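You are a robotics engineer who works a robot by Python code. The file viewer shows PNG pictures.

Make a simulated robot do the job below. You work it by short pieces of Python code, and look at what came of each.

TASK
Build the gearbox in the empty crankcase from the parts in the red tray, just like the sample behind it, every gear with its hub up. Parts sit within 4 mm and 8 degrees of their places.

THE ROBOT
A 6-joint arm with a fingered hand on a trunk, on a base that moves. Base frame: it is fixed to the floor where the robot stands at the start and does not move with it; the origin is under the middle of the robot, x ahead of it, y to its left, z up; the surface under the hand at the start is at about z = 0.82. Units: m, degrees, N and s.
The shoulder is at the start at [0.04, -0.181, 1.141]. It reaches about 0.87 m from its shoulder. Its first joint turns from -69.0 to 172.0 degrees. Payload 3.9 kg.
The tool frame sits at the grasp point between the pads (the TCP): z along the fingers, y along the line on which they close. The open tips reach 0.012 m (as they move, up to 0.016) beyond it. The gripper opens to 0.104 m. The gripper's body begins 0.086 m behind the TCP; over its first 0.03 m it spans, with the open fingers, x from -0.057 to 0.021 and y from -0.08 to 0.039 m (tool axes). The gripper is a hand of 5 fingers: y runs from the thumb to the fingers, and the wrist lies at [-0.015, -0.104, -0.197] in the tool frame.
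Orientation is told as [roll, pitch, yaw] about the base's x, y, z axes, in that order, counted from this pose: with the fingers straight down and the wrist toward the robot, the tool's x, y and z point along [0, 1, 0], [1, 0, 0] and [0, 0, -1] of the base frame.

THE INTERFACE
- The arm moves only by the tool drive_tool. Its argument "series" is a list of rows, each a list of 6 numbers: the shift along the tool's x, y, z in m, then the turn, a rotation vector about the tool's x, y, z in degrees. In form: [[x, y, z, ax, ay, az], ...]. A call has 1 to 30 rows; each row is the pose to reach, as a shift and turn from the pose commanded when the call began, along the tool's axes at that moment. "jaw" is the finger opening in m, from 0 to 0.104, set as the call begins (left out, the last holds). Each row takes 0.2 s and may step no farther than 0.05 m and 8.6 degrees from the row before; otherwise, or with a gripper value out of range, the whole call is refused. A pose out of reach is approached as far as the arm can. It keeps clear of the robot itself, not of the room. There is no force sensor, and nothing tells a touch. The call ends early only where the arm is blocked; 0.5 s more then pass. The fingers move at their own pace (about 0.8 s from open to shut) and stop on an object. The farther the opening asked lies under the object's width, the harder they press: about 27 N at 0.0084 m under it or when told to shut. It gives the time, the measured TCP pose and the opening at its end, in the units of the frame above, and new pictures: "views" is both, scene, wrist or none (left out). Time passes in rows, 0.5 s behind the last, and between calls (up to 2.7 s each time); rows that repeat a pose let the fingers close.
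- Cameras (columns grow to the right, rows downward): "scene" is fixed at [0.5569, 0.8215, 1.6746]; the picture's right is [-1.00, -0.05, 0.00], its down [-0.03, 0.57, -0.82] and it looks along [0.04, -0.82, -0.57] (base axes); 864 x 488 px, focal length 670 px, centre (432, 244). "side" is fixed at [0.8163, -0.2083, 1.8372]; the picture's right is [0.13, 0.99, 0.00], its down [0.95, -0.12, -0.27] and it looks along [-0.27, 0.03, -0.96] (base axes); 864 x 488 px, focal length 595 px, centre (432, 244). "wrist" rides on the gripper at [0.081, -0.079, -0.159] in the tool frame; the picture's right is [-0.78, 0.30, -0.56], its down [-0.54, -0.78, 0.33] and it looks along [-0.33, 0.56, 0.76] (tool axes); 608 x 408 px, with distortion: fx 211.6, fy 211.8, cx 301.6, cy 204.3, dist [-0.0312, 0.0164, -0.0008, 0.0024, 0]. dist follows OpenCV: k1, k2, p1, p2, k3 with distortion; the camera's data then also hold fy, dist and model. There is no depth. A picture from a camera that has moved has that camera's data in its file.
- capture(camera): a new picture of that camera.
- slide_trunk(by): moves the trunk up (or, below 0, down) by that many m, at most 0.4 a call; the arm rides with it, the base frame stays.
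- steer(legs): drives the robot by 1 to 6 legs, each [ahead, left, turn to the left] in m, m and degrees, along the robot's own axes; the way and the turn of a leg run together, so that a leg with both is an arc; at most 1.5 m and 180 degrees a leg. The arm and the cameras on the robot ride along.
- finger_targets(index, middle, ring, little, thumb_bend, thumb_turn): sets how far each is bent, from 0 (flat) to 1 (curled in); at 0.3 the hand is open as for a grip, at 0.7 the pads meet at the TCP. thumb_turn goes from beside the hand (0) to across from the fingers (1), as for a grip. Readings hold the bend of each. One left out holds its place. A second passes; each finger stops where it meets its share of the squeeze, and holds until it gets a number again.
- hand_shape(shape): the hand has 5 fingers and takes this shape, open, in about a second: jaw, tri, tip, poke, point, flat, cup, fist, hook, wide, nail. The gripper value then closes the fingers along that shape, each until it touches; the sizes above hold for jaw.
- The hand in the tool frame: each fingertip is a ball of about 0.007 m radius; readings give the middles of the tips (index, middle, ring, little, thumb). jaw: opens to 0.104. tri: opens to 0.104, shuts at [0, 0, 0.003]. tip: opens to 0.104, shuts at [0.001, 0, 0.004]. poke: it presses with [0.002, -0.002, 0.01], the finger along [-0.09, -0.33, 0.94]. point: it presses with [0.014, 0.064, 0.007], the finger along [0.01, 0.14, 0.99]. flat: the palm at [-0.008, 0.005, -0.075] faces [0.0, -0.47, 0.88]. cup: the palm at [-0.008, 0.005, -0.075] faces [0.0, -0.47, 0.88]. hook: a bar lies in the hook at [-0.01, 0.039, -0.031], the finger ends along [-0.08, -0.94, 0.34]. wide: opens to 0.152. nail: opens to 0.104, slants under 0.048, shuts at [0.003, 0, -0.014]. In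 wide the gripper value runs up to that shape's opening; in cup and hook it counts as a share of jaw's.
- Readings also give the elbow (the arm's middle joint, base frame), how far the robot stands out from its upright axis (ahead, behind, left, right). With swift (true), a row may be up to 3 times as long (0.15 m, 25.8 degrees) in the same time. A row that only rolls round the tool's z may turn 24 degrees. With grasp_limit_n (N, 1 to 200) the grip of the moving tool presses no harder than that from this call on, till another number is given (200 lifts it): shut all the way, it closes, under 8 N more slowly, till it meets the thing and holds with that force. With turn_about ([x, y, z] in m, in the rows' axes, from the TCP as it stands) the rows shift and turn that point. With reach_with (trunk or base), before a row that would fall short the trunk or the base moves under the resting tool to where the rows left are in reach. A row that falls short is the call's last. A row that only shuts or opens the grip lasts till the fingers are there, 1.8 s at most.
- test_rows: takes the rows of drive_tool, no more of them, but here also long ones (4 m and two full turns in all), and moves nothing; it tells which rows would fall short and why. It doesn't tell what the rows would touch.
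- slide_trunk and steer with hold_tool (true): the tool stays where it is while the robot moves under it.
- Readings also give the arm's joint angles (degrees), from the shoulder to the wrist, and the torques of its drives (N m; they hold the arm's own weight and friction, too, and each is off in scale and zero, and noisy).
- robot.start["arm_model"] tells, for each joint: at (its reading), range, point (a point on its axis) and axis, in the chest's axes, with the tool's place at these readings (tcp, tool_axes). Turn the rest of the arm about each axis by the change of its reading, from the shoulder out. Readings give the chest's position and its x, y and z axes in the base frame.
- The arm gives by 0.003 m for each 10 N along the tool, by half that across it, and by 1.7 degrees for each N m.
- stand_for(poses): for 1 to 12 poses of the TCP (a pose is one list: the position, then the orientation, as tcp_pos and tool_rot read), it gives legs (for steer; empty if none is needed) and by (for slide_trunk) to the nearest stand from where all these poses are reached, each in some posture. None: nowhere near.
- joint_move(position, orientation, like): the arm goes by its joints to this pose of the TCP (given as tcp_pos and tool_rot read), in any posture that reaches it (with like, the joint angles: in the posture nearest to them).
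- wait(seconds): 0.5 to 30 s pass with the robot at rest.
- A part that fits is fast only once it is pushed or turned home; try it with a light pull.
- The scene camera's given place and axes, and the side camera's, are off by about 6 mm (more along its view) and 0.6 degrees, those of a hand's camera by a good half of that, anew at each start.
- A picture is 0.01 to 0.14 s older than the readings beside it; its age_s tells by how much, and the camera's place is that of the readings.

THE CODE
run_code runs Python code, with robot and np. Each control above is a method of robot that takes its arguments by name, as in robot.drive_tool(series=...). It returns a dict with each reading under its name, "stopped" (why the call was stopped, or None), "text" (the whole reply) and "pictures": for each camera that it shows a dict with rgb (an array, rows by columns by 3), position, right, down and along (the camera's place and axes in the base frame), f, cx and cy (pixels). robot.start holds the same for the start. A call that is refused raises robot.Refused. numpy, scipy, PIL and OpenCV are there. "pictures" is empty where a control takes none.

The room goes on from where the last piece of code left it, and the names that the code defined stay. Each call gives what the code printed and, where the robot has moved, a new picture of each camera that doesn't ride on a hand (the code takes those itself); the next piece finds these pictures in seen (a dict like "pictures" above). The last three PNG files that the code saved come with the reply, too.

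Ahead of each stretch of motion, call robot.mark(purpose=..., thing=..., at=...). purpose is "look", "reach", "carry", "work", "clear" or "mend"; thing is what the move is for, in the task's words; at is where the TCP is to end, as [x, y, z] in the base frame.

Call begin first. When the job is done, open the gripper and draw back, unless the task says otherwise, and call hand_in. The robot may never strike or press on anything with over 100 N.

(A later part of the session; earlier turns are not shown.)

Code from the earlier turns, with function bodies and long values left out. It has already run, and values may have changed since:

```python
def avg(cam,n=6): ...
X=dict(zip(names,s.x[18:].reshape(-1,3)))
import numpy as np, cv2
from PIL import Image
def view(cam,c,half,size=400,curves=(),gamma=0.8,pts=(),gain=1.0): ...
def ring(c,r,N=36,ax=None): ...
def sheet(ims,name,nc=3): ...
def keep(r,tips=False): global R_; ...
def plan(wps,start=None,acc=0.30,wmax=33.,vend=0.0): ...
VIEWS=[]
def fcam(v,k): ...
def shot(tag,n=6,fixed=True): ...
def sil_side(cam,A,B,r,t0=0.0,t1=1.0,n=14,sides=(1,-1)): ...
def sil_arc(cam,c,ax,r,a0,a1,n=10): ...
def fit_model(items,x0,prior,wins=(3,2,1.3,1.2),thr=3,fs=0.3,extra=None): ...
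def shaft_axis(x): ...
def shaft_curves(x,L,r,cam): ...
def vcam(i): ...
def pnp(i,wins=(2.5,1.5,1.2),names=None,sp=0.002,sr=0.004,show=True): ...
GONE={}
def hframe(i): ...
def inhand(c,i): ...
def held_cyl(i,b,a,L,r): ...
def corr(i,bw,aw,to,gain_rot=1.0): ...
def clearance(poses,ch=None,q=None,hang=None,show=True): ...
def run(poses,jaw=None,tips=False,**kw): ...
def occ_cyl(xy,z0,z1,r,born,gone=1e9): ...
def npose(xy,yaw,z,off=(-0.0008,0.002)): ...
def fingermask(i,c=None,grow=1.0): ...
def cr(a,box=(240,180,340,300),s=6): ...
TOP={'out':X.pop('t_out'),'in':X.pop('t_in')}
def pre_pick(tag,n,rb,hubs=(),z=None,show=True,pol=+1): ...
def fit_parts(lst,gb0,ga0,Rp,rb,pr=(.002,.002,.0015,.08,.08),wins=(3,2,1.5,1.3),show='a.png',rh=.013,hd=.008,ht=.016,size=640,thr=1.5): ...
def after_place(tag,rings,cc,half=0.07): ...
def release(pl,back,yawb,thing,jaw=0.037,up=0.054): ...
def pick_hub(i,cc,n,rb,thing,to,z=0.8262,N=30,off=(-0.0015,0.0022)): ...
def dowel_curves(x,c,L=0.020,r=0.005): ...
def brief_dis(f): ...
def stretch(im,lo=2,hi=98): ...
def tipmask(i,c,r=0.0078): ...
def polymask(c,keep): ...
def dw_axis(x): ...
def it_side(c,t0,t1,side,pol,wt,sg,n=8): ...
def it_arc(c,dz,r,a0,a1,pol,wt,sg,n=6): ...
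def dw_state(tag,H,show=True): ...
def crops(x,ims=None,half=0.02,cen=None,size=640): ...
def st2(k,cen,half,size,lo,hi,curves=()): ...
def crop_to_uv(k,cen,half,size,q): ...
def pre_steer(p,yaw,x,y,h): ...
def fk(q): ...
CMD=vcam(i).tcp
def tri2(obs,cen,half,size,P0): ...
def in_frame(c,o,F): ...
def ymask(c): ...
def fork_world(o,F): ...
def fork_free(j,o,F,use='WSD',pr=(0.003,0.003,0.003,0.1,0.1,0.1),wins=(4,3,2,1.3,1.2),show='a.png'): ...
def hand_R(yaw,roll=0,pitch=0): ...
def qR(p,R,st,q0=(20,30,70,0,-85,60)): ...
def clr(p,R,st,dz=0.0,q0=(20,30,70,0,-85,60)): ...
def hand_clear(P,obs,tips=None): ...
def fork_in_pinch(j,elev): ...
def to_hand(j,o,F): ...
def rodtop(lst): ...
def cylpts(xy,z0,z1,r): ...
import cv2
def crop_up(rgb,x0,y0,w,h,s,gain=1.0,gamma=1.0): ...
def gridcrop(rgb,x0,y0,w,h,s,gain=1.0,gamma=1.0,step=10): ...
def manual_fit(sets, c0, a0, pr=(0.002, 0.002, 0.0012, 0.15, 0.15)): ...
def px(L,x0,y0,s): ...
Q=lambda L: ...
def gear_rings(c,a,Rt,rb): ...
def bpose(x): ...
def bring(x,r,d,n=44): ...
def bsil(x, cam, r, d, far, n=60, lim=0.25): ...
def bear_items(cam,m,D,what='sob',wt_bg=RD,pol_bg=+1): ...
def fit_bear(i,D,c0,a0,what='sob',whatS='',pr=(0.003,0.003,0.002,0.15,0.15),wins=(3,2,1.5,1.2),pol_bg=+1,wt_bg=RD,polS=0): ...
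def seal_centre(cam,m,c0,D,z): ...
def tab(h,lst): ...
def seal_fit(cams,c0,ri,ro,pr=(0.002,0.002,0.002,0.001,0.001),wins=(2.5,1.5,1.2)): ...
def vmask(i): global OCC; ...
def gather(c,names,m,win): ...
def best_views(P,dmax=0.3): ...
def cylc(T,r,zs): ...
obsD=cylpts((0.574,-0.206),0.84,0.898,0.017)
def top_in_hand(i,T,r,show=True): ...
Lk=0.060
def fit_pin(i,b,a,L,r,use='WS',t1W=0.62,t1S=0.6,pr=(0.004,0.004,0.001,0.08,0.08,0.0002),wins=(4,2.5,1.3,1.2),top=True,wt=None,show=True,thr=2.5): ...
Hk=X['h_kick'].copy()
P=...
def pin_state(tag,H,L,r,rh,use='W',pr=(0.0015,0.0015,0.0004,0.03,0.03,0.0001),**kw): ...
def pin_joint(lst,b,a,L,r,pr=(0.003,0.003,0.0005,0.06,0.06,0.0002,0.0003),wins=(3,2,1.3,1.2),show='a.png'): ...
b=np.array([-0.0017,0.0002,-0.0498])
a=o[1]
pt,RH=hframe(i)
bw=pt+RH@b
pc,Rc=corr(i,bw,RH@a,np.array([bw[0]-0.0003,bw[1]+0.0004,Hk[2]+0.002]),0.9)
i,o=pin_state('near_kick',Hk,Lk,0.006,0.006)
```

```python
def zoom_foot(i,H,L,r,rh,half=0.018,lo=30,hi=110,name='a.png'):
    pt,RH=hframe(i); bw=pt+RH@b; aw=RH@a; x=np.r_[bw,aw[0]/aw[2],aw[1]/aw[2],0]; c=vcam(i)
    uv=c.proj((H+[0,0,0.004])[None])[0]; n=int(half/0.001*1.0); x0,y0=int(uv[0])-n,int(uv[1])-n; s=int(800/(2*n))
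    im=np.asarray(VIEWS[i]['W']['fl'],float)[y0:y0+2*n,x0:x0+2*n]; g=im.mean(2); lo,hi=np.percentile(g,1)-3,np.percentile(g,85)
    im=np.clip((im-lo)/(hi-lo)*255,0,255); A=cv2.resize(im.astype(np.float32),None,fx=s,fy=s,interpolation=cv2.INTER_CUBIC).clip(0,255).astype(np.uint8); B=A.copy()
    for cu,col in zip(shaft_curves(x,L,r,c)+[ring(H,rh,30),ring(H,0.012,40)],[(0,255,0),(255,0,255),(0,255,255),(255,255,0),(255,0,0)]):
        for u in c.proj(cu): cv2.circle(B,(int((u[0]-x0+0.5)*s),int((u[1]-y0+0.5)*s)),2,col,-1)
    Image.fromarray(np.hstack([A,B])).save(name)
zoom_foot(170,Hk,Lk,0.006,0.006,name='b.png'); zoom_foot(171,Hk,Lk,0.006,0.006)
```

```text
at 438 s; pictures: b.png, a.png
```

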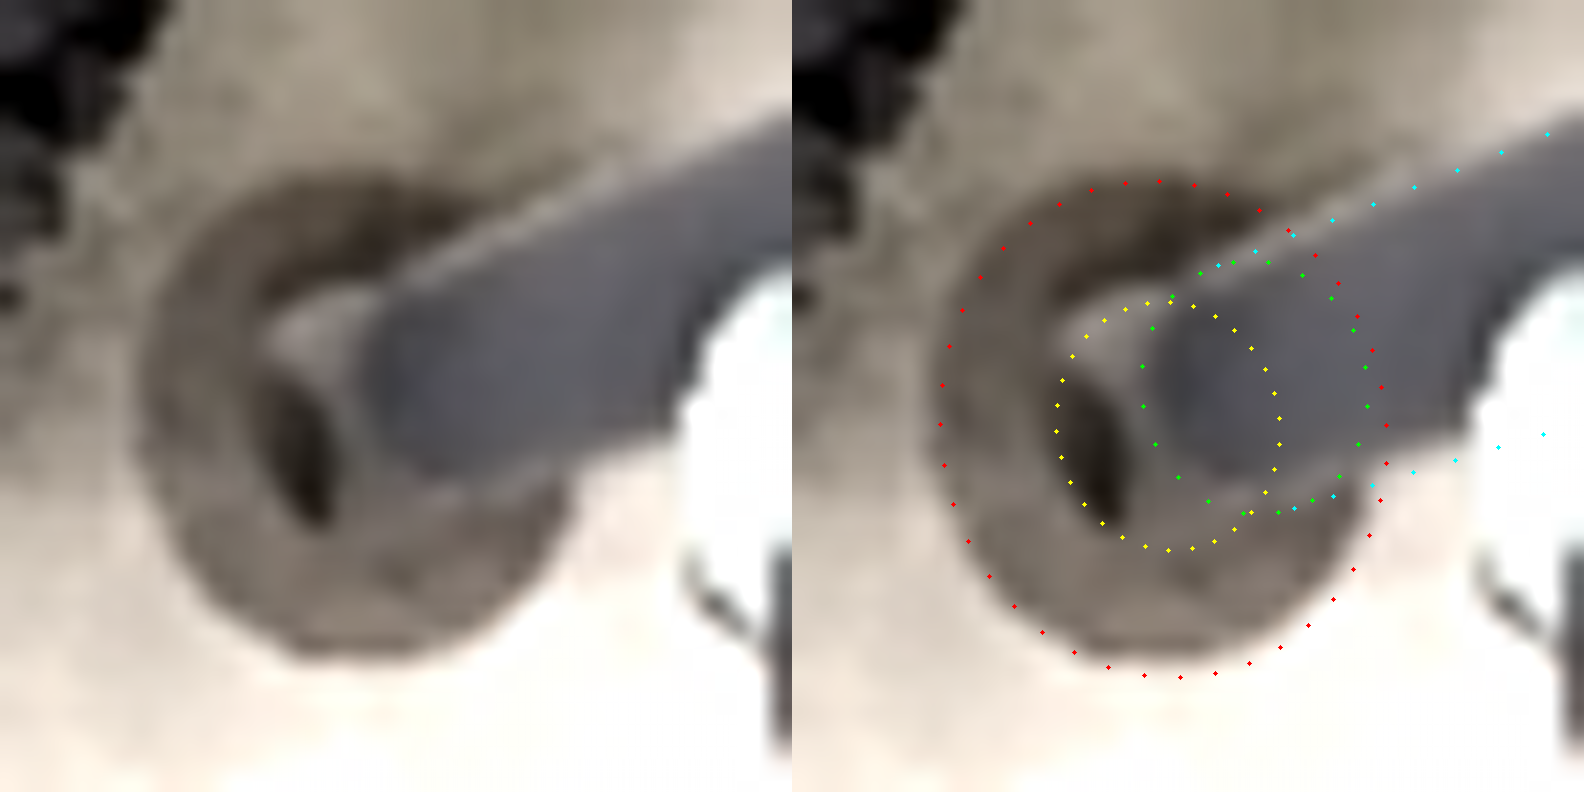

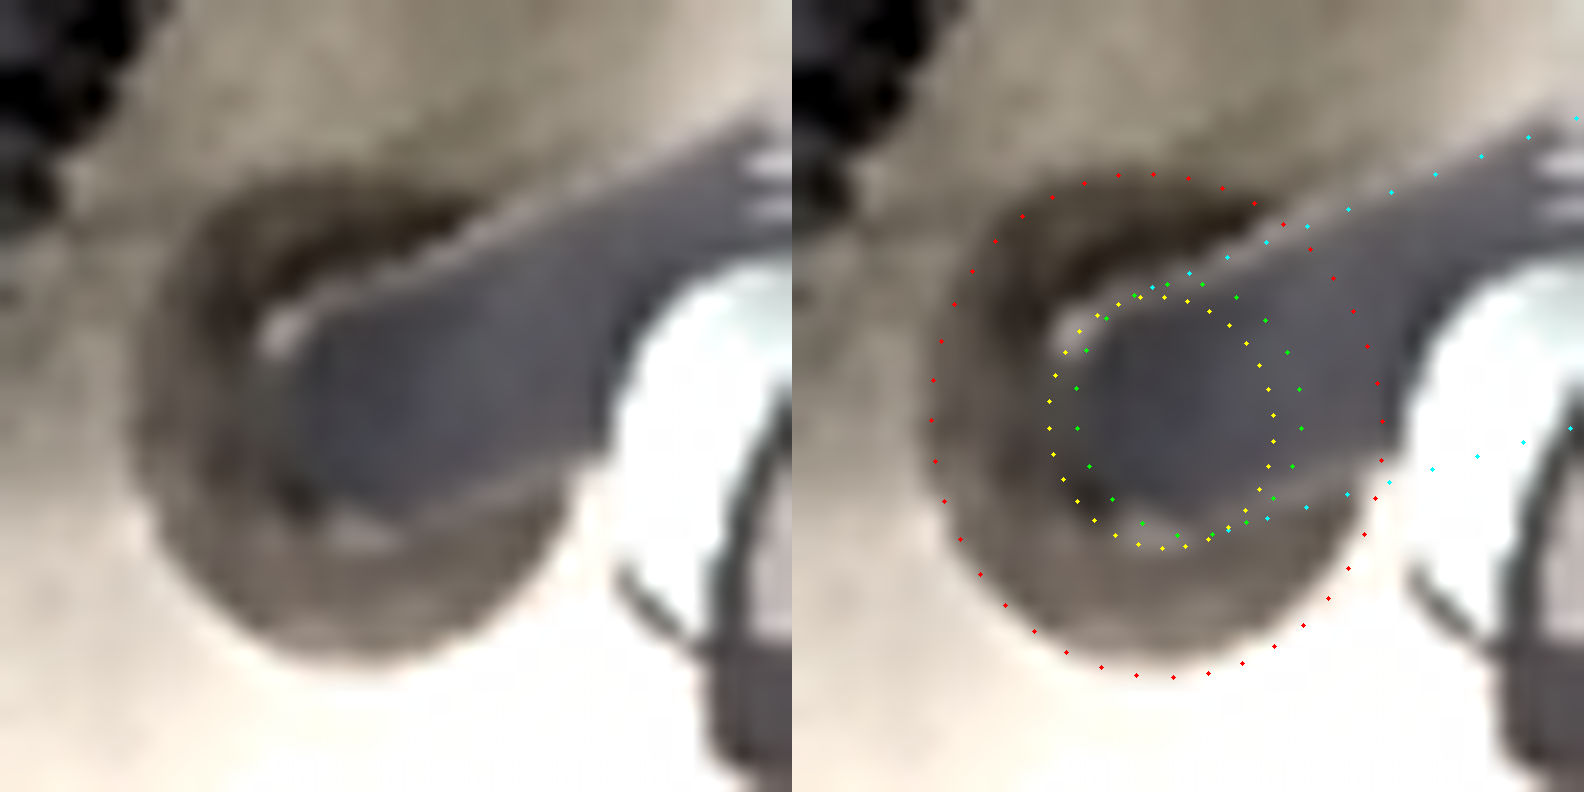

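```python
p,R=CMD
run([(p+[-0.0001,0,-z],R) for z in (0.0012,0.003,0.0045,0.006)])
i,o=pin_state('enter_kick',Hk,Lk,0.006,0.006)
```

```text
t 439.3 tcp [0.7913, -0.0844, 0.9134] [0.0, -0.3, 0.1] w 0.0069 stop None q [42.7, 16.1, 52.8, -2.4, -61.4, 23.6] base [0.0263, -0.0355, 30.6] chest z 1.3092
  off cmd mm [ 0.4 -0.2  1.5] deg [ 0.32 -0.01  0.1 ]
  view 172 enter_kick settled [ 0.7923 -0.0859  0.9103] [-0.05 -0.13  0.01] off cmd mm [ 1.3 -1.7 -1.5]
  pnp 172 mm [-0.73  0.73  1.72] deg [-0.05 -0.12 -0.02] sd [0.08 0.04 0.13] {'h_kick': (19, 0.09), 'h_drum': (32, 0.14), 'ringA': (31, 0.11), 'ringB': (32, 0.15), 'bLp': (32, 0.21), 'bSp': (27, 0.56)}
  foot in hand [ -1.28   0.65 -49.92] tilt [-0.2  -0.34] dr -0.22 sd [0.22 0.23 0.39] [0.39 0.31] [(19, 0.48), (9, 0.35), (8, 0.42)]
   old foot-hole mm [ 0.15 -0.26 -2.98] axis [-0.14 -0.01]
   fit foot-hole mm [ 0.57  0.19 -3.1 ] axis [-0.45 -0.24]
   real [ 0.7915 -0.0852  0.9121] -cmd [ 0.6 -1.   0.2] torq [19.4, 5.7, -0.57, 7.92, -1.09, 0.88, 0.01]
at 439 s; pictures: scene, side, a.png, b.png
```

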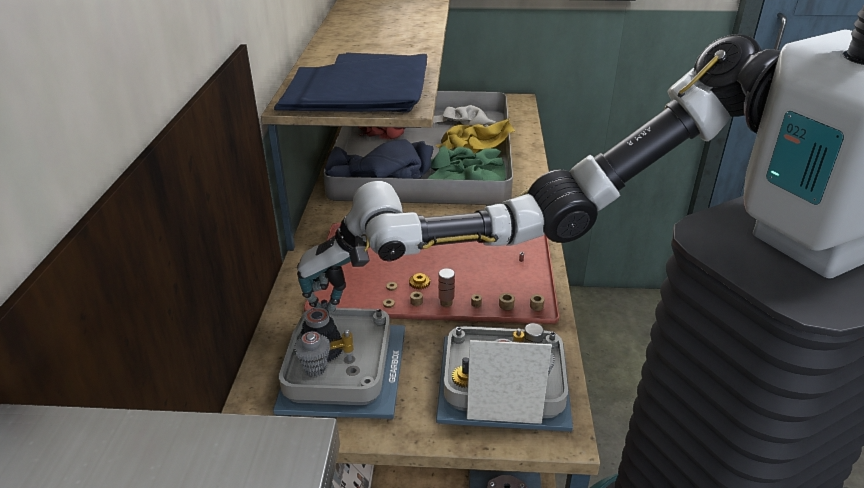

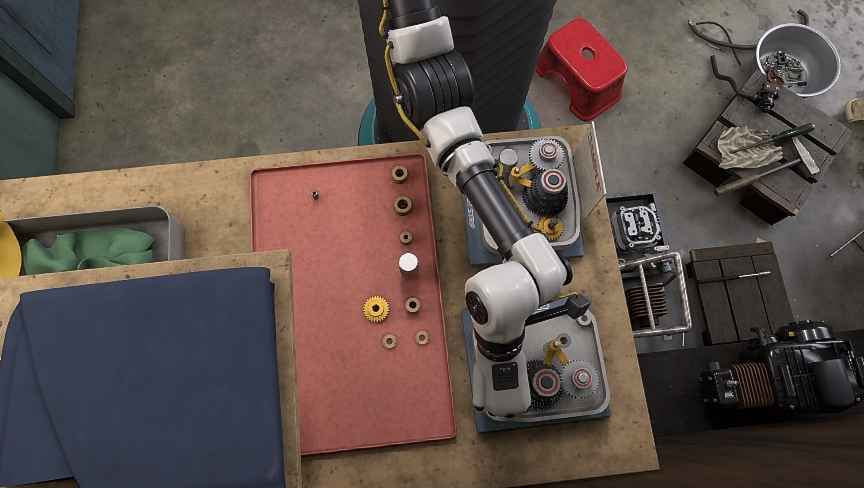

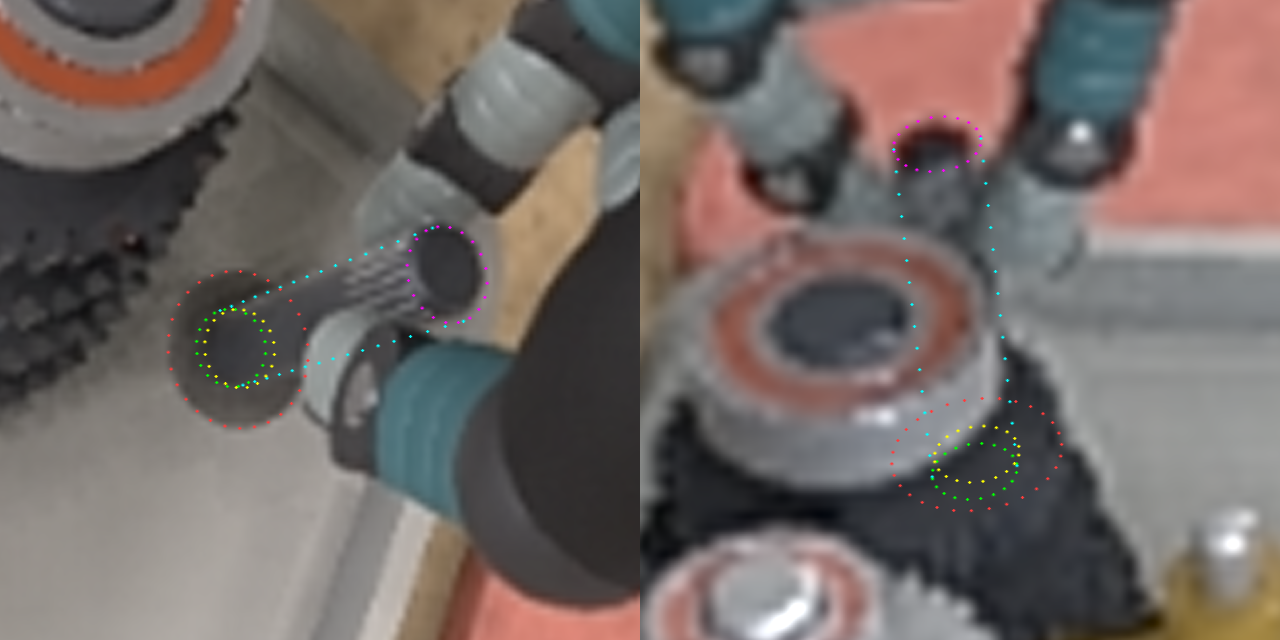

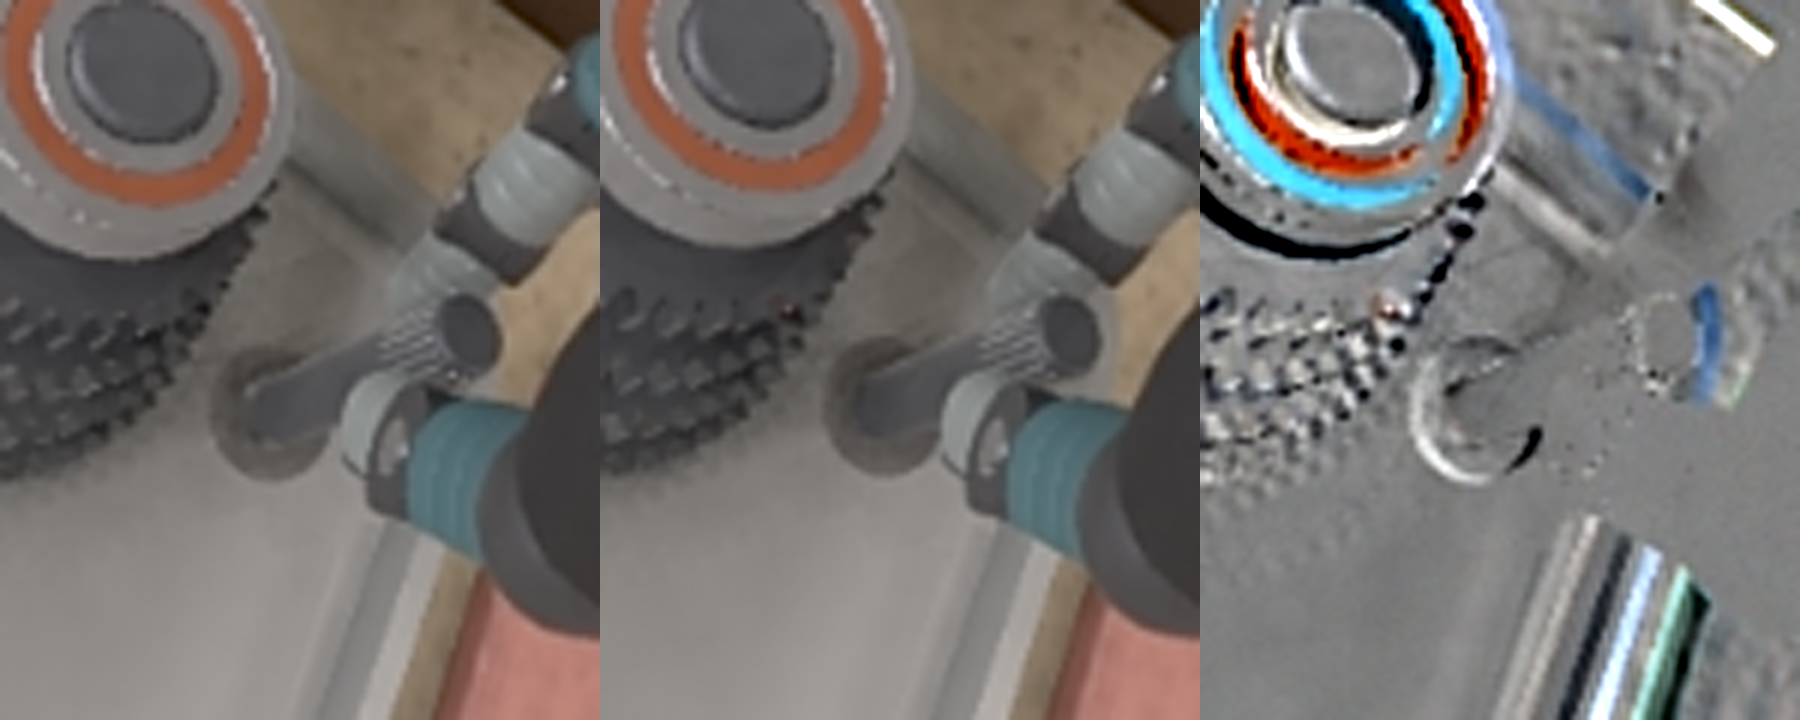

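```python
p,R=CMD
run(plan([(np.array([p[0]-0.0002,p[1]+0.0003,0.8972]),R,0.03)]))
v=shot('home_kick',6); i=len(VIEWS)-1; v['held']=held_cyl(i,b,a,Lk,0.0075); pnp(i,show=False); pt,RH=hframe(i); print('real',np.round(pt,4),'foot',np.round(pt+RH@b,4),R_['joint torques'])
A,B=VIEWS[i-1]['W'],v['W']; bx=(225,185,325,305)
Image.fromarray(np.clip(np.hstack([cr(A,bx),cr(B,bx),128+3*(cr(B,bx)-cr(A,bx))]),0,255).astype(np.uint8)).save('b.png')
back=np.array([0.775,-0.105,0.955])
release(None,back,-8,'kick shaft',jaw=0.028,up=0.036)
GONE['h_kick']=len(VIEWS)
occ_cyl(Hk[:2],0.865,0.909,0.0065,len(VIEWS))
Tk=np.array([Hk[0],Hk[1],0.9085])
i=after_place('placed_kick',[ring(Tk,0.006,20),ring(Hk,0.006,20),ring(Hk,0.012,30)],Hk+[0,0,0.025],half=0.045)
```

```text
t 440.3 tcp [0.7902, -0.0853, 0.9004] [0.0, -0.3, 0.1] w 0.0069 stop None q [42.4, 15.9, 50.9, -2.7, -59.0, 24.0] base [0.0263, -0.0355, 30.6] chest z 1.3092
  off cmd mm [-0.5 -1.4  3.2] deg [ 0.32 -0.01  0.1 ]
  view 173 home_kick settled [ 0.7913 -0.0845  0.8994] [-0.07 -0.2  -0.04] off cmd mm [ 0.5 -0.6  2.2]
real [ 0.7907 -0.0853  0.8988] foot [ 0.7893 -0.0852  0.849 ] [19.19, 4.74, -0.51, 7.71, -1.16, 0.63, 0.07]
t 443.0 tcp [0.7737, -0.1087, 0.9557] [0.1, -0.3, -7.8] w 0.0293 stop None q [39.3, 17.9, 65.9, -4.6, -73.3, 31.0] base [0.0263, -0.0355, 30.6] chest z 1.3092
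bend [0.59, 0.93, 0.95, 0.96, 0.59, 1.0] tips [[-0.0002, 0.0206, 0.004], [-0.0094, -0.0038, -0.0483], [-0.0251, -0.0073, -0.0553], [-0.0362, -0.0089, -0.0614], [0.0004, -0.0223, 0.0027]]
  off cmd mm [-1.3 -3.7  0.7] deg [ 0.06 -0.31  0.2 ]
  view 174 placed_kick settled [ 0.7752 -0.1082  0.9553] [ 0.05 -0.19 -7.93] off cmd mm [ 0.2 -3.2  0.3]
  pnp 174 mm [-0.93  1.13  0.11] deg [0.02 0.05 0.03] sd [0.15 0.06 0.16] {'h_drum': (28, 0.1), 'ringA': (32, 0.1), 'ringB': (32, 0.07), 'bLp': (32, 0.15), 'bSp': (29, 0.39)}
at 443 s; pictures: scene, side, b.png, a.png
```

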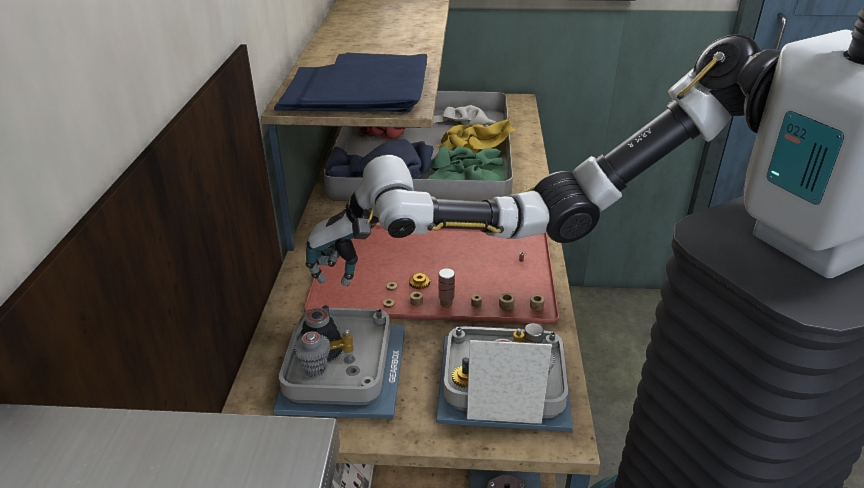

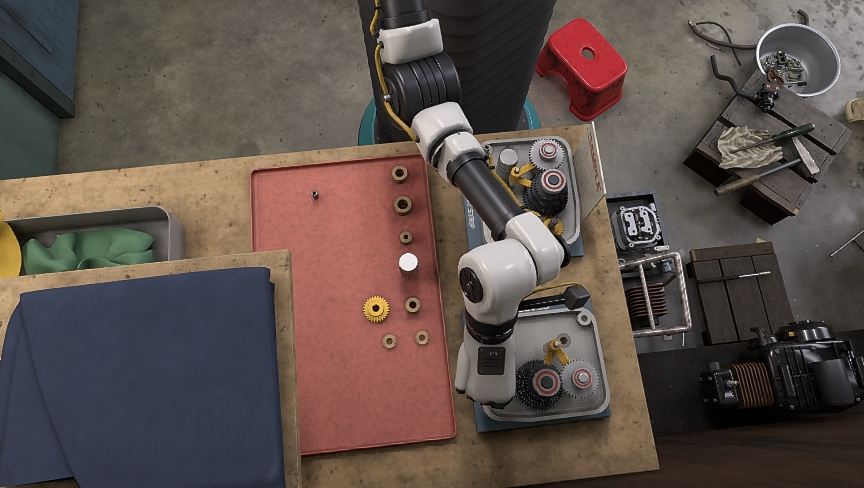

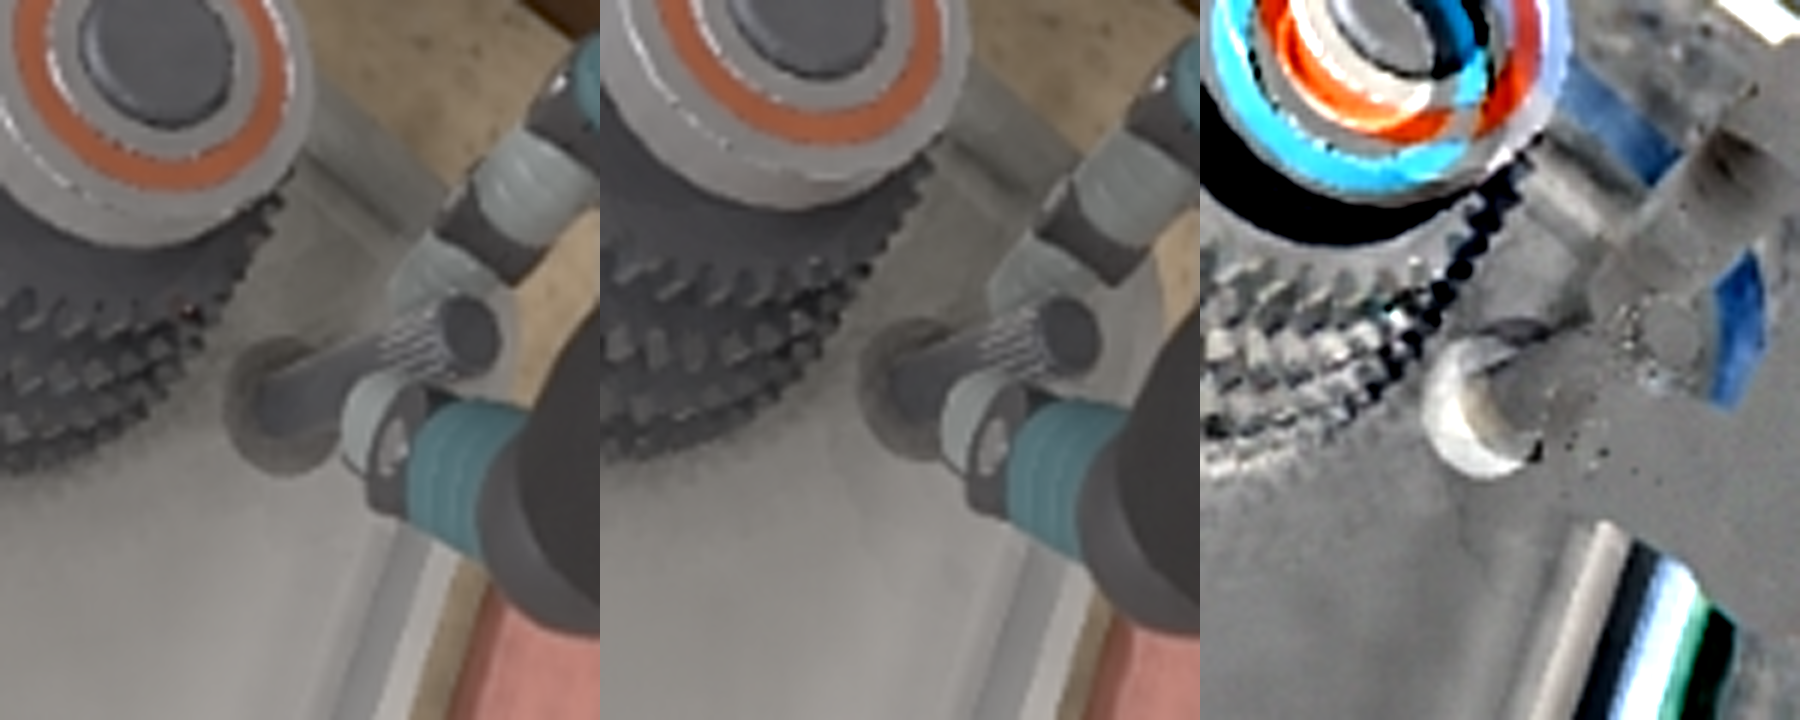

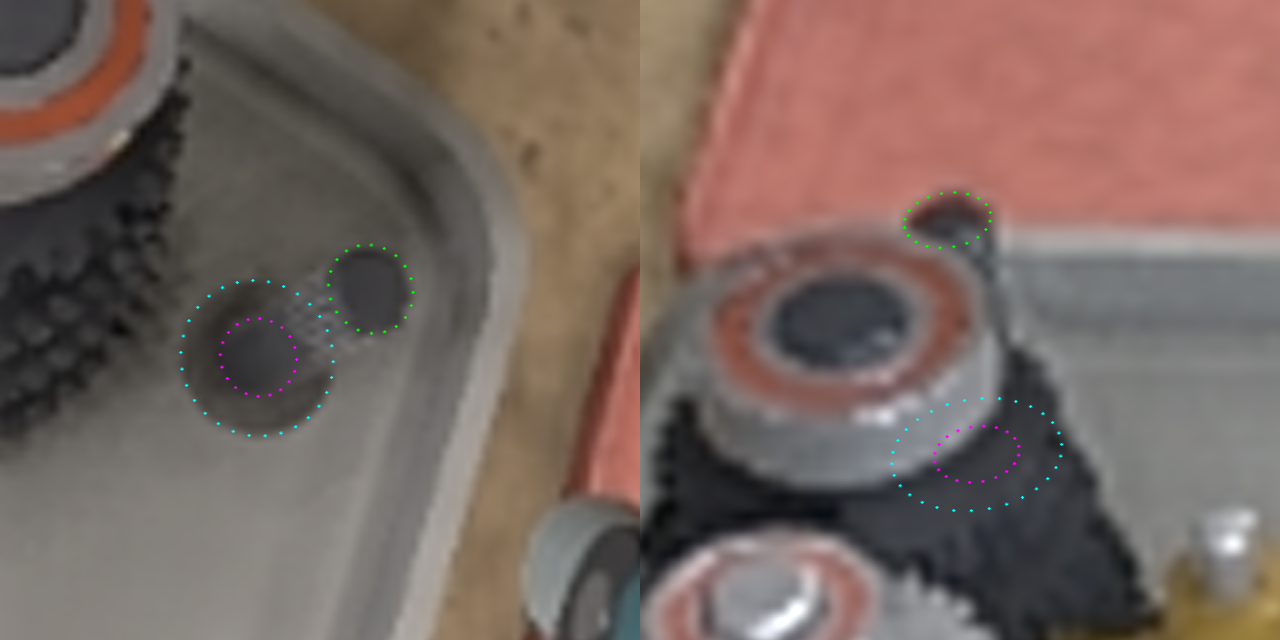

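```python
c=vcam(i); v=VIEWS[i]; v['S']=avg('scene',8)
it=[(c,fingermask(i),lambda x,c: sil_arc(c,np.array([x[0],x[1],0.9085-0.0006]),[0,0,1.],x[2],60,300,20),0,None,0.3)]
x,sd,st,E=fit_model(it,[Hk[0],Hk[1],0.0058],[0.001,0.001,0.0003],wins=(2,1.5,1.2),thr=1.5); print(x,st)
TOP['kick']=np.array([(x[0]+Hk[0])/2,(x[1]+Hk[1])/2,0.9085]); print(TOP['kick'])
mk=X['m_kick']
rg=[ring([mk[0],mk[1],0.8813],0.013,24),ring([mk[0],mk[1],0.8733],0.022,40),ring(mk,0.006,16)]
sheet([view(fcam(VIEWS[0],'S'),mk-[0,0,0.025],0.04,500,rg,gain=1.2),view(vcam(13),mk-[0,0,0.025],0.04,500,rg,gain=1.2),view(vcam(120),mk-[0,0,0.025],0.04,500,rg,gain=1.2)],'a.png',3)
tn=np.array([[0.0019,0.0262,-0.0141],[-0.0089,-0.0036,-0.0473],[-0.0256,-0.0071,-0.0553],[-0.0355,-0.0086,-0.0613],[0.0022,-0.026,-0.0137],[0.002,-0.045,-0.018],[0.002,-0.05,-0.04]])
for yaw in (-10,-18):
    pp=npose(X['gold'],yaw,0.848)
    P=plan([(np.array([0.70,-0.225,0.925]),yaw,0.22,0.04),(np.array([pp[0]+0.012,pp[1]-0.004,0.868]),yaw,0.14,0.014),(pp,yaw,0.08)],acc=0.35)
    clearance(P+[(np.array([pp[0],pp[1],0.826]),P[-1][1])]); print(hand_clear(P+[(np.array([pp[0],pp[1],0.826]),P[-1][1])],obsD,tn))
for p,R in P: print(np.round(p,3),end=' ')
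```

```text
[ 0.7897 -0.0848  0.0059] [(20, 0.17)]
[ 0.7898 -0.0848  0.9085]
rows 11 err 0.0 qmin [ -8.  19.  66.  -4. -75.  31.] qmax [ 38.  44.  95.  15. -58.  53.] qend [ -6.  39.  91.  11. -58.  51.] near {'table': (0.016, 10, 3)}
[(0.175, 5), (0.155, 5), (0.125, 5), (0.093, 5), (0.067, 5), (0.049, 5), (0.039, 5), (0.039, 6), (0.033, 10), (0.028, 10), (0.023, 10)]
rows 11 err 0.0 qmin [ -5.  19.  66.  -4. -78.  32.] qmax [ 39.  41.  95.  10. -63.  59.] qend [ -4.  36.  90.   5. -63.  57.] near {'table': (0.016, 10, 3)}
[(0.175, 5), (0.156, 5), (0.127, 5), (0.095, 5), (0.068, 5), (0.048, 5), (0.036, 5), (0.034, 6), (0.028, 10), (0.023, 10), (0.018, 10)]
[ 0.77  -0.112  0.953] [ 0.759 -0.131  0.949] [ 0.741 -0.16   0.941] [ 0.718 -0.196  0.932] [ 0.697 -0.225  0.919] [ 0.679 -0.244  0.903] [ 0.663 -0.259  0.887] [ 0.647 -0.273  0.87 ] [ 0.636 -0.274  0.855] [ 0.632 -0.272  0.848]
at 443 s; pictures: a.png
```

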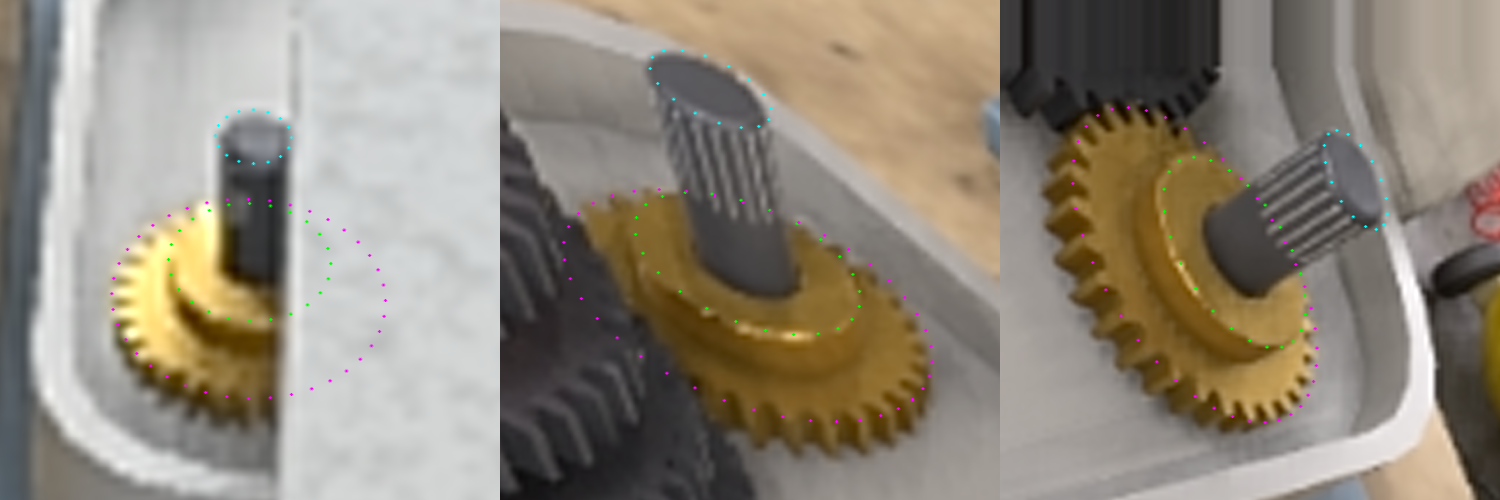

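```python
robot.mark(purpose='reach',thing='brass kick gear',at=[0.632,-0.272,0.826])
r=keep(robot.hand_shape(shape='nail'))
yaw=-12
pp=npose(X['gold'],yaw,0.848)
P=plan([(np.array([0.70,-0.225,0.925]),yaw,0.22,0.04),(np.array([pp[0]+0.012,pp[1]-0.003,0.868]),yaw,0.14,0.014),(pp+[0,0.001,0],yaw,0.08)],acc=0.35)
run(P,jaw=0.037,tips=True,grasp_limit_n=30)
i,cc=pre_pick('pre_gold','gold',0.0061,hubs=[(0.013,0),(0.022,0.008)])
```

```text
t 443.9 tcp [0.7738, -0.1086, 0.9557] [0.0, -0.3, -7.8] w 0.0902 stop None q [39.3, 17.9, 65.8, -4.6, -73.3, 30.9] base [0.0263, -0.0355, 30.6] chest z 1.3092
t 447.0 tcp [0.634, -0.2732, 0.8501] [0.1, -0.5, -11.9] w 0.0361 stop None q [-7.1, 40.9, 95.8, 10.8, -62.5, 54.4] base [0.0263, -0.0355, 30.6] chest z 1.3089
bend [0.67, 0.93, 0.95, 0.96, 0.45, 1.0] tips [[0.0018, 0.0245, -0.0139], [-0.0087, -0.0038, -0.0478], [-0.0251, -0.0073, -0.0553], [-0.036, -0.0078, -0.0628], [0.0016, -0.0265, -0.0144]]
  off cmd mm [ 1.9 -1.9  2.1] deg [-0.01 -0.51  0.1 ]
  view 175 pre_gold settled [ 0.6335 -0.272   0.8476] [ -0.01  -0.13 -11.94] off cmd mm [ 1.4 -0.6 -0.4]
  pnp 175 mm [ 0.45 -0.67  0.94] deg [-0.02  0.    0.02] sd [0.19 0.2  0.38] {'gold': (27, 0.13), 'ringA': (32, 0.09), 'ringB': (32, 0.21)}
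  real [ 0.6339 -0.2726  0.8485] -cmd [ 1.9 -1.3  0.5] part [ 0.6317 -0.2702  0.8387] vs X mm [0.02 0.01 0.  ] r 0.0061 [(40, 0.11)] in hand [-2.7  1.9 -9.8]
at 447 s; pictures: scene, side, a.png
```

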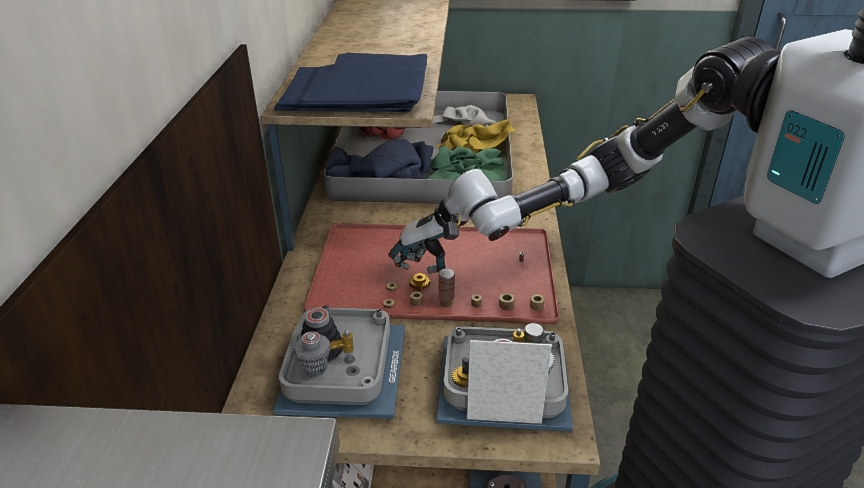

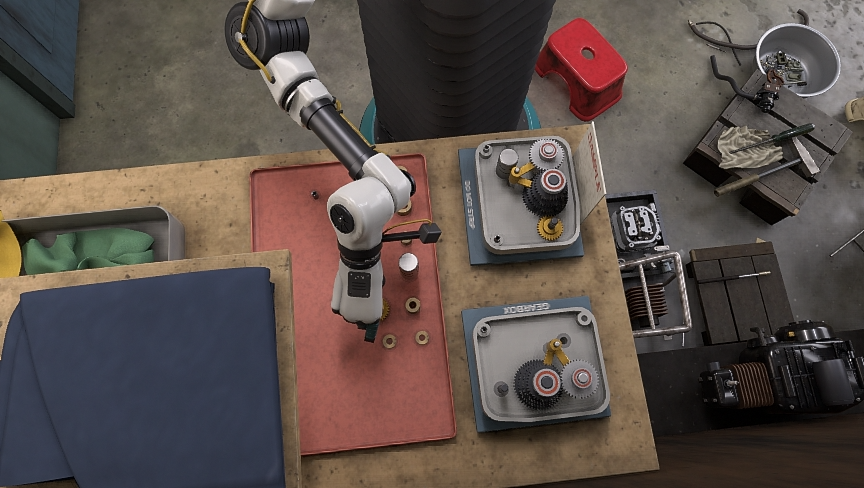

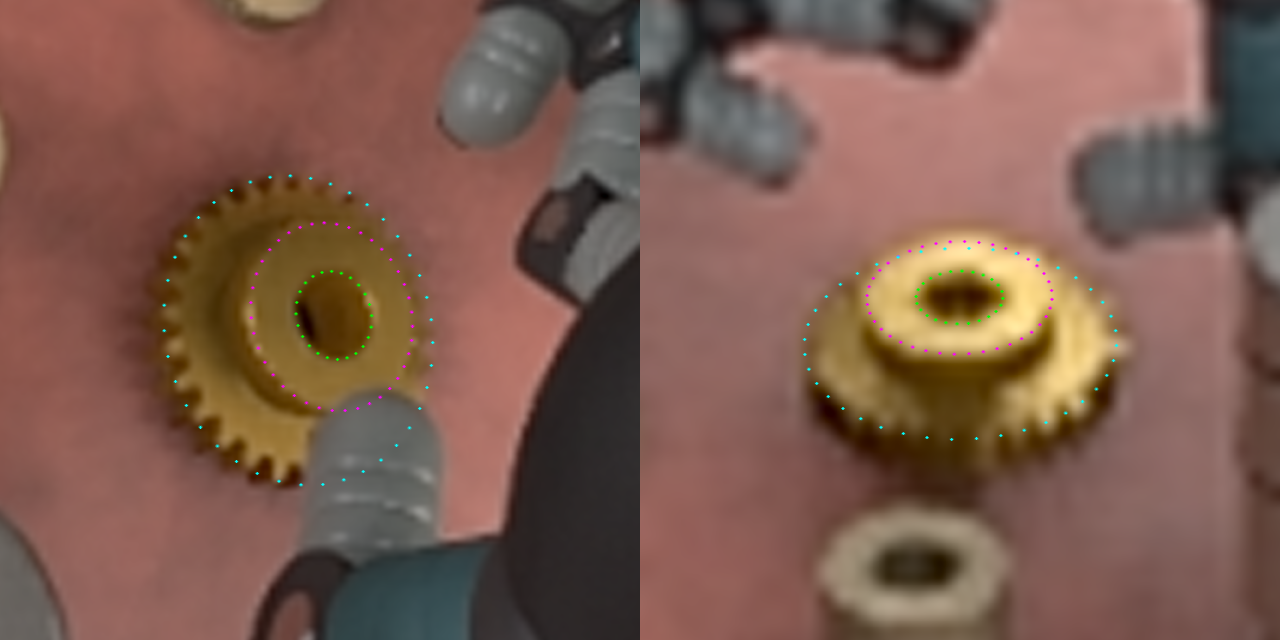

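```python
i=pick_hub(i,cc,'gold',0.0061,'brass kick gear',[0.7898,-0.087,0.884],z=0.8256,off=(-0.0022,0.0028))
GONE['gold']=i-1
o=fit_parts([(i,'W','bof'),(i,'S','bo')],np.array([-0.0015,0.0022,0.012]),np.array([0,0.03,1.0]),0.0205,0.0061); print(o)
```

```text
t 448.2 tcp [0.6329, -0.2734, 0.8258] [0.0, -0.3, -11.8] w 0.0361 stop None q [-6.2, 37.9, 91.9, 8.5, -59.4, 52.8] base [0.0263, -0.0355, 30.6] chest z 1.3089
  off cmd mm [ 1.5 -1.3  0.7] deg [-0.06 -0.29  0.2 ]
t 450.1 tcp [0.633, -0.2731, 0.8281] [0.0, -0.3, -11.8] w 0.0194 stop None q [-6.2, 38.0, 92.0, 8.7, -59.5, 52.8] base [0.0263, -0.0355, 30.6] chest z 1.3089
bend [0.72, 0.99, 1.0, 1.0, 0.5, 1.0] tips [[0.0032, 0.0166, -0.0127], [-0.0084, -0.0044, -0.0562], [-0.0247, -0.0059, -0.0632], [-0.0359, -0.0072, -0.0675], [0.0028, -0.02, -0.0137]]
  view 176 grip_gold settled [ 0.6337 -0.2725  0.8268] [  0.02  -0.19 -11.87] off cmd mm [ 2.3 -0.4  1.7]
  real [ 0.6332 -0.2729  0.8263] -cmd [ 1.8 -0.8  1.2] moved [ 0.8 -0.   0. ] [(36, 0.38)] in hand [-1.2  2.4 12.4] tips z [0.839  0.8399] radial [0.0178 0.0188] torq [7.18, 10.49, -0.62, 4.93, -0.88, 0.4, 0.02]
t 451.5 tcp [0.6329, -0.2737, 0.847] [0.1, -0.2, -11.8] w 0.0183 stop None q [-7.2, 40.6, 95.7, 10.6, -62.3, 54.3] base [0.0263, -0.0355, 30.6] chest z 1.3089
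bend [0.72, 1.0, 1.0, 1.0, 0.5, 1.0] tips [[0.0024, 0.0161, -0.0131], [-0.0094, -0.0022, -0.0591], [-0.0252, -0.0043, -0.0662], [-0.0372, -0.0047, -0.0694], [0.0043, -0.0199, -0.0141]]
  off cmd mm [ 1.5 -1.6 -0.1] deg [ 0.06 -0.22  0.2 ]
  view 177 lift_gold settled [ 0.6319 -0.2712  0.8451] [  0.1   -0.07 -11.88] off cmd mm [ 0.5  0.9 -1.9]
  real [ 0.6326 -0.2726  0.8452] torq [8.64, 12.12, -0.63, 5.83, -1.33, 0.49, 0.04]
  in hand mm [-0.96  2.04 11.34] tilt [ 0.75 -9.59] dR [-0.01  0.01  0.64] sd [0.22 0.23 0.39] [1.11 1.21] [(5, 0.49), (24, 0.62), (7, 0.59), (31, 0.44), (11, 0.15), (28, 0.33), (32, 0.23)]
(array([-0.001 ,  0.002 ,  0.0113]), array([ 0.013 , -0.1651,  0.9862]))
at 452 s; pictures: scene, side, b.png, a.png
```

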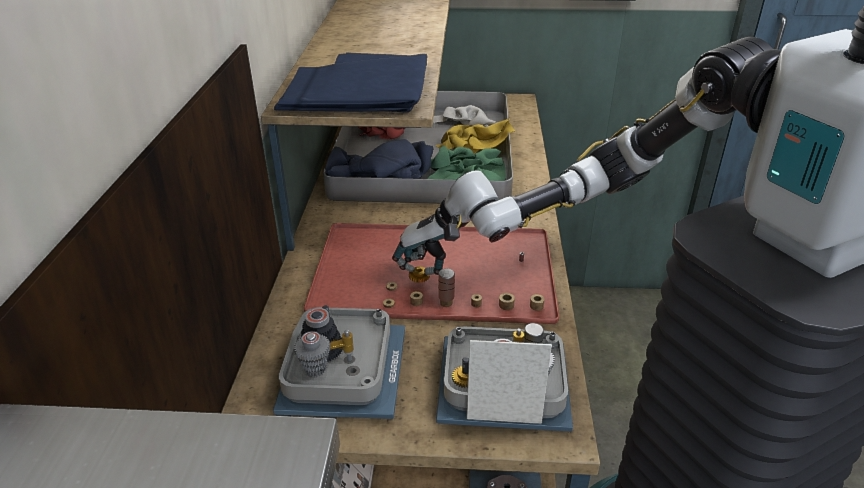

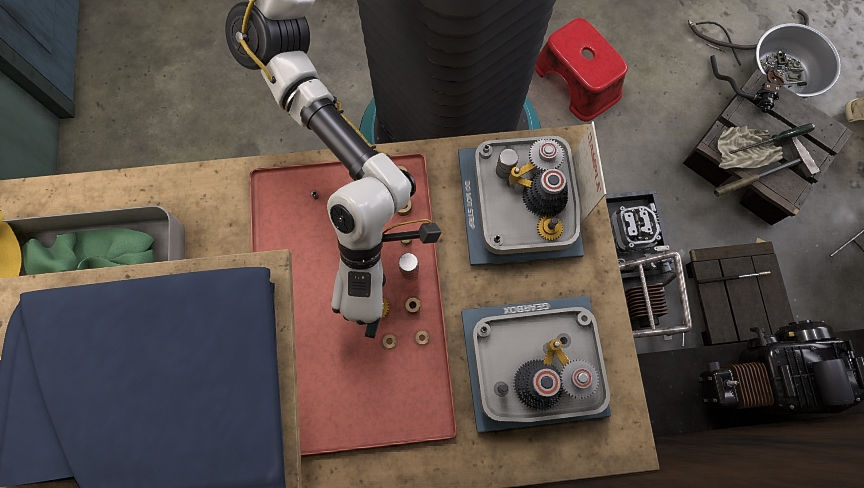

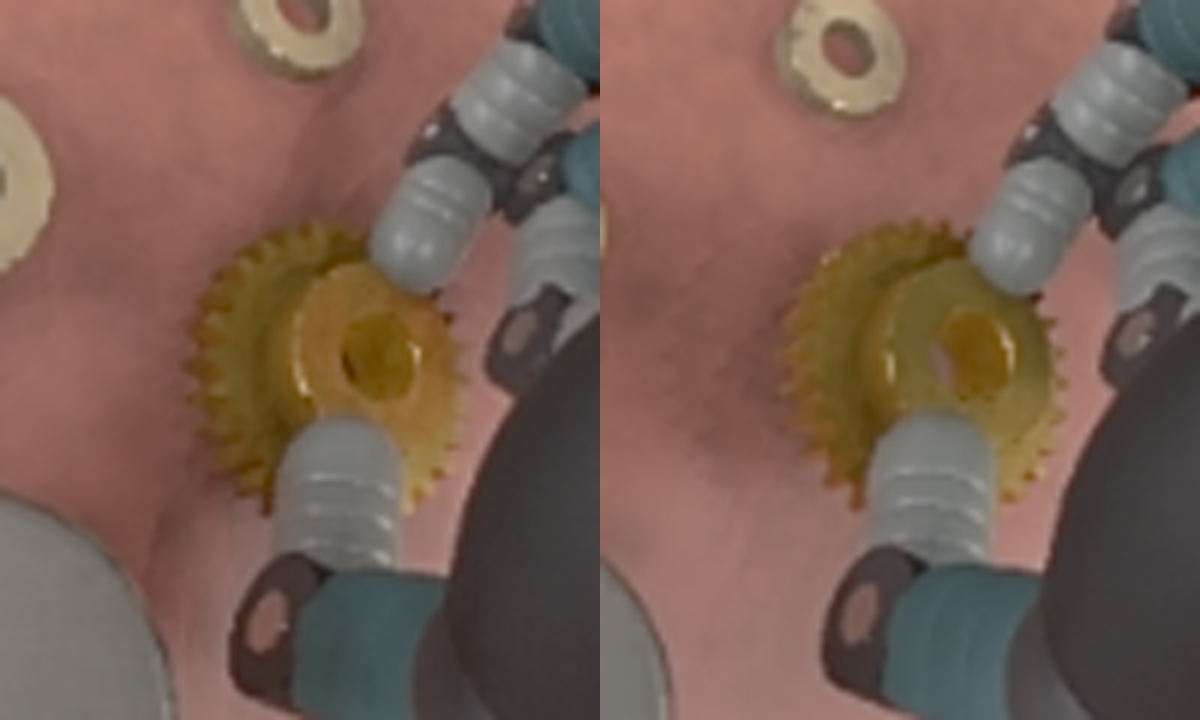

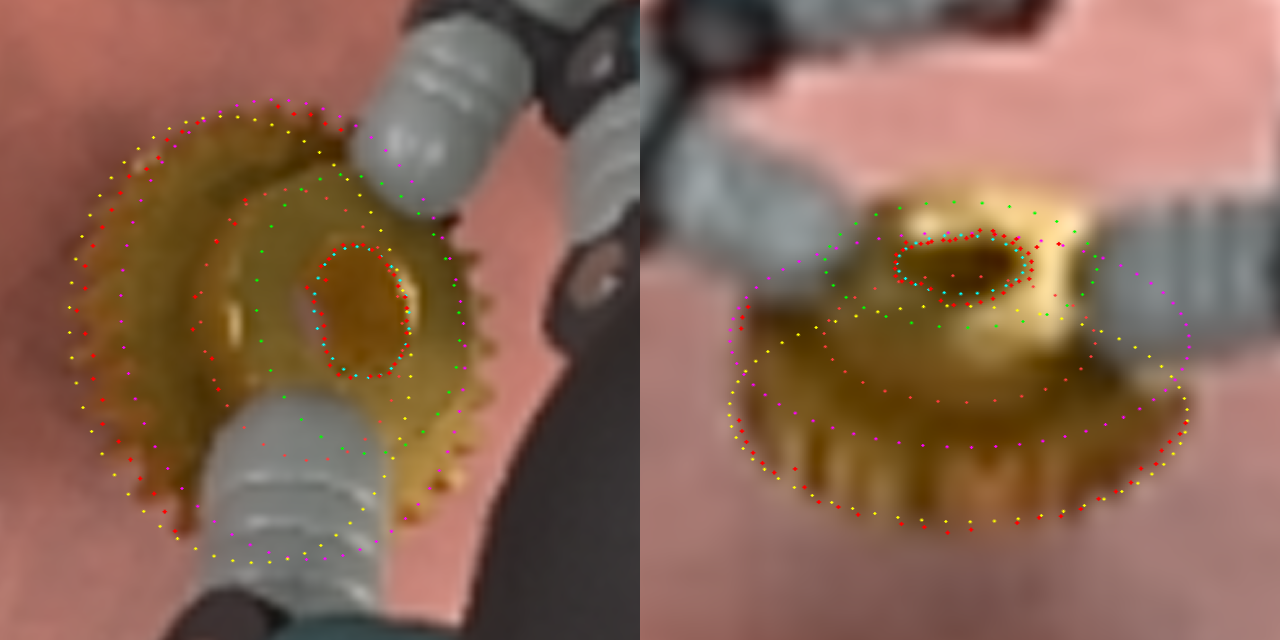

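```python
v=VIEWS[i]
A=gridcrop(v['W']['fl'],265,210,60,60,15,gain=1.7)
uv=fcam(v,'S').proj((hframe(i)[0]+[0,0.002,0.006])[None])[0]; sx,sy=int(uv[0])-15,int(uv[1])-15; print(sx,sy)
B=gridcrop(v['S']['fl'],sx,sy,30,30,30,gain=1.15,step=5)
Image.fromarray(np.hstack([A,B])).save('a.png')
```

```text
404 257
at 452 s; pictures: a.png
```

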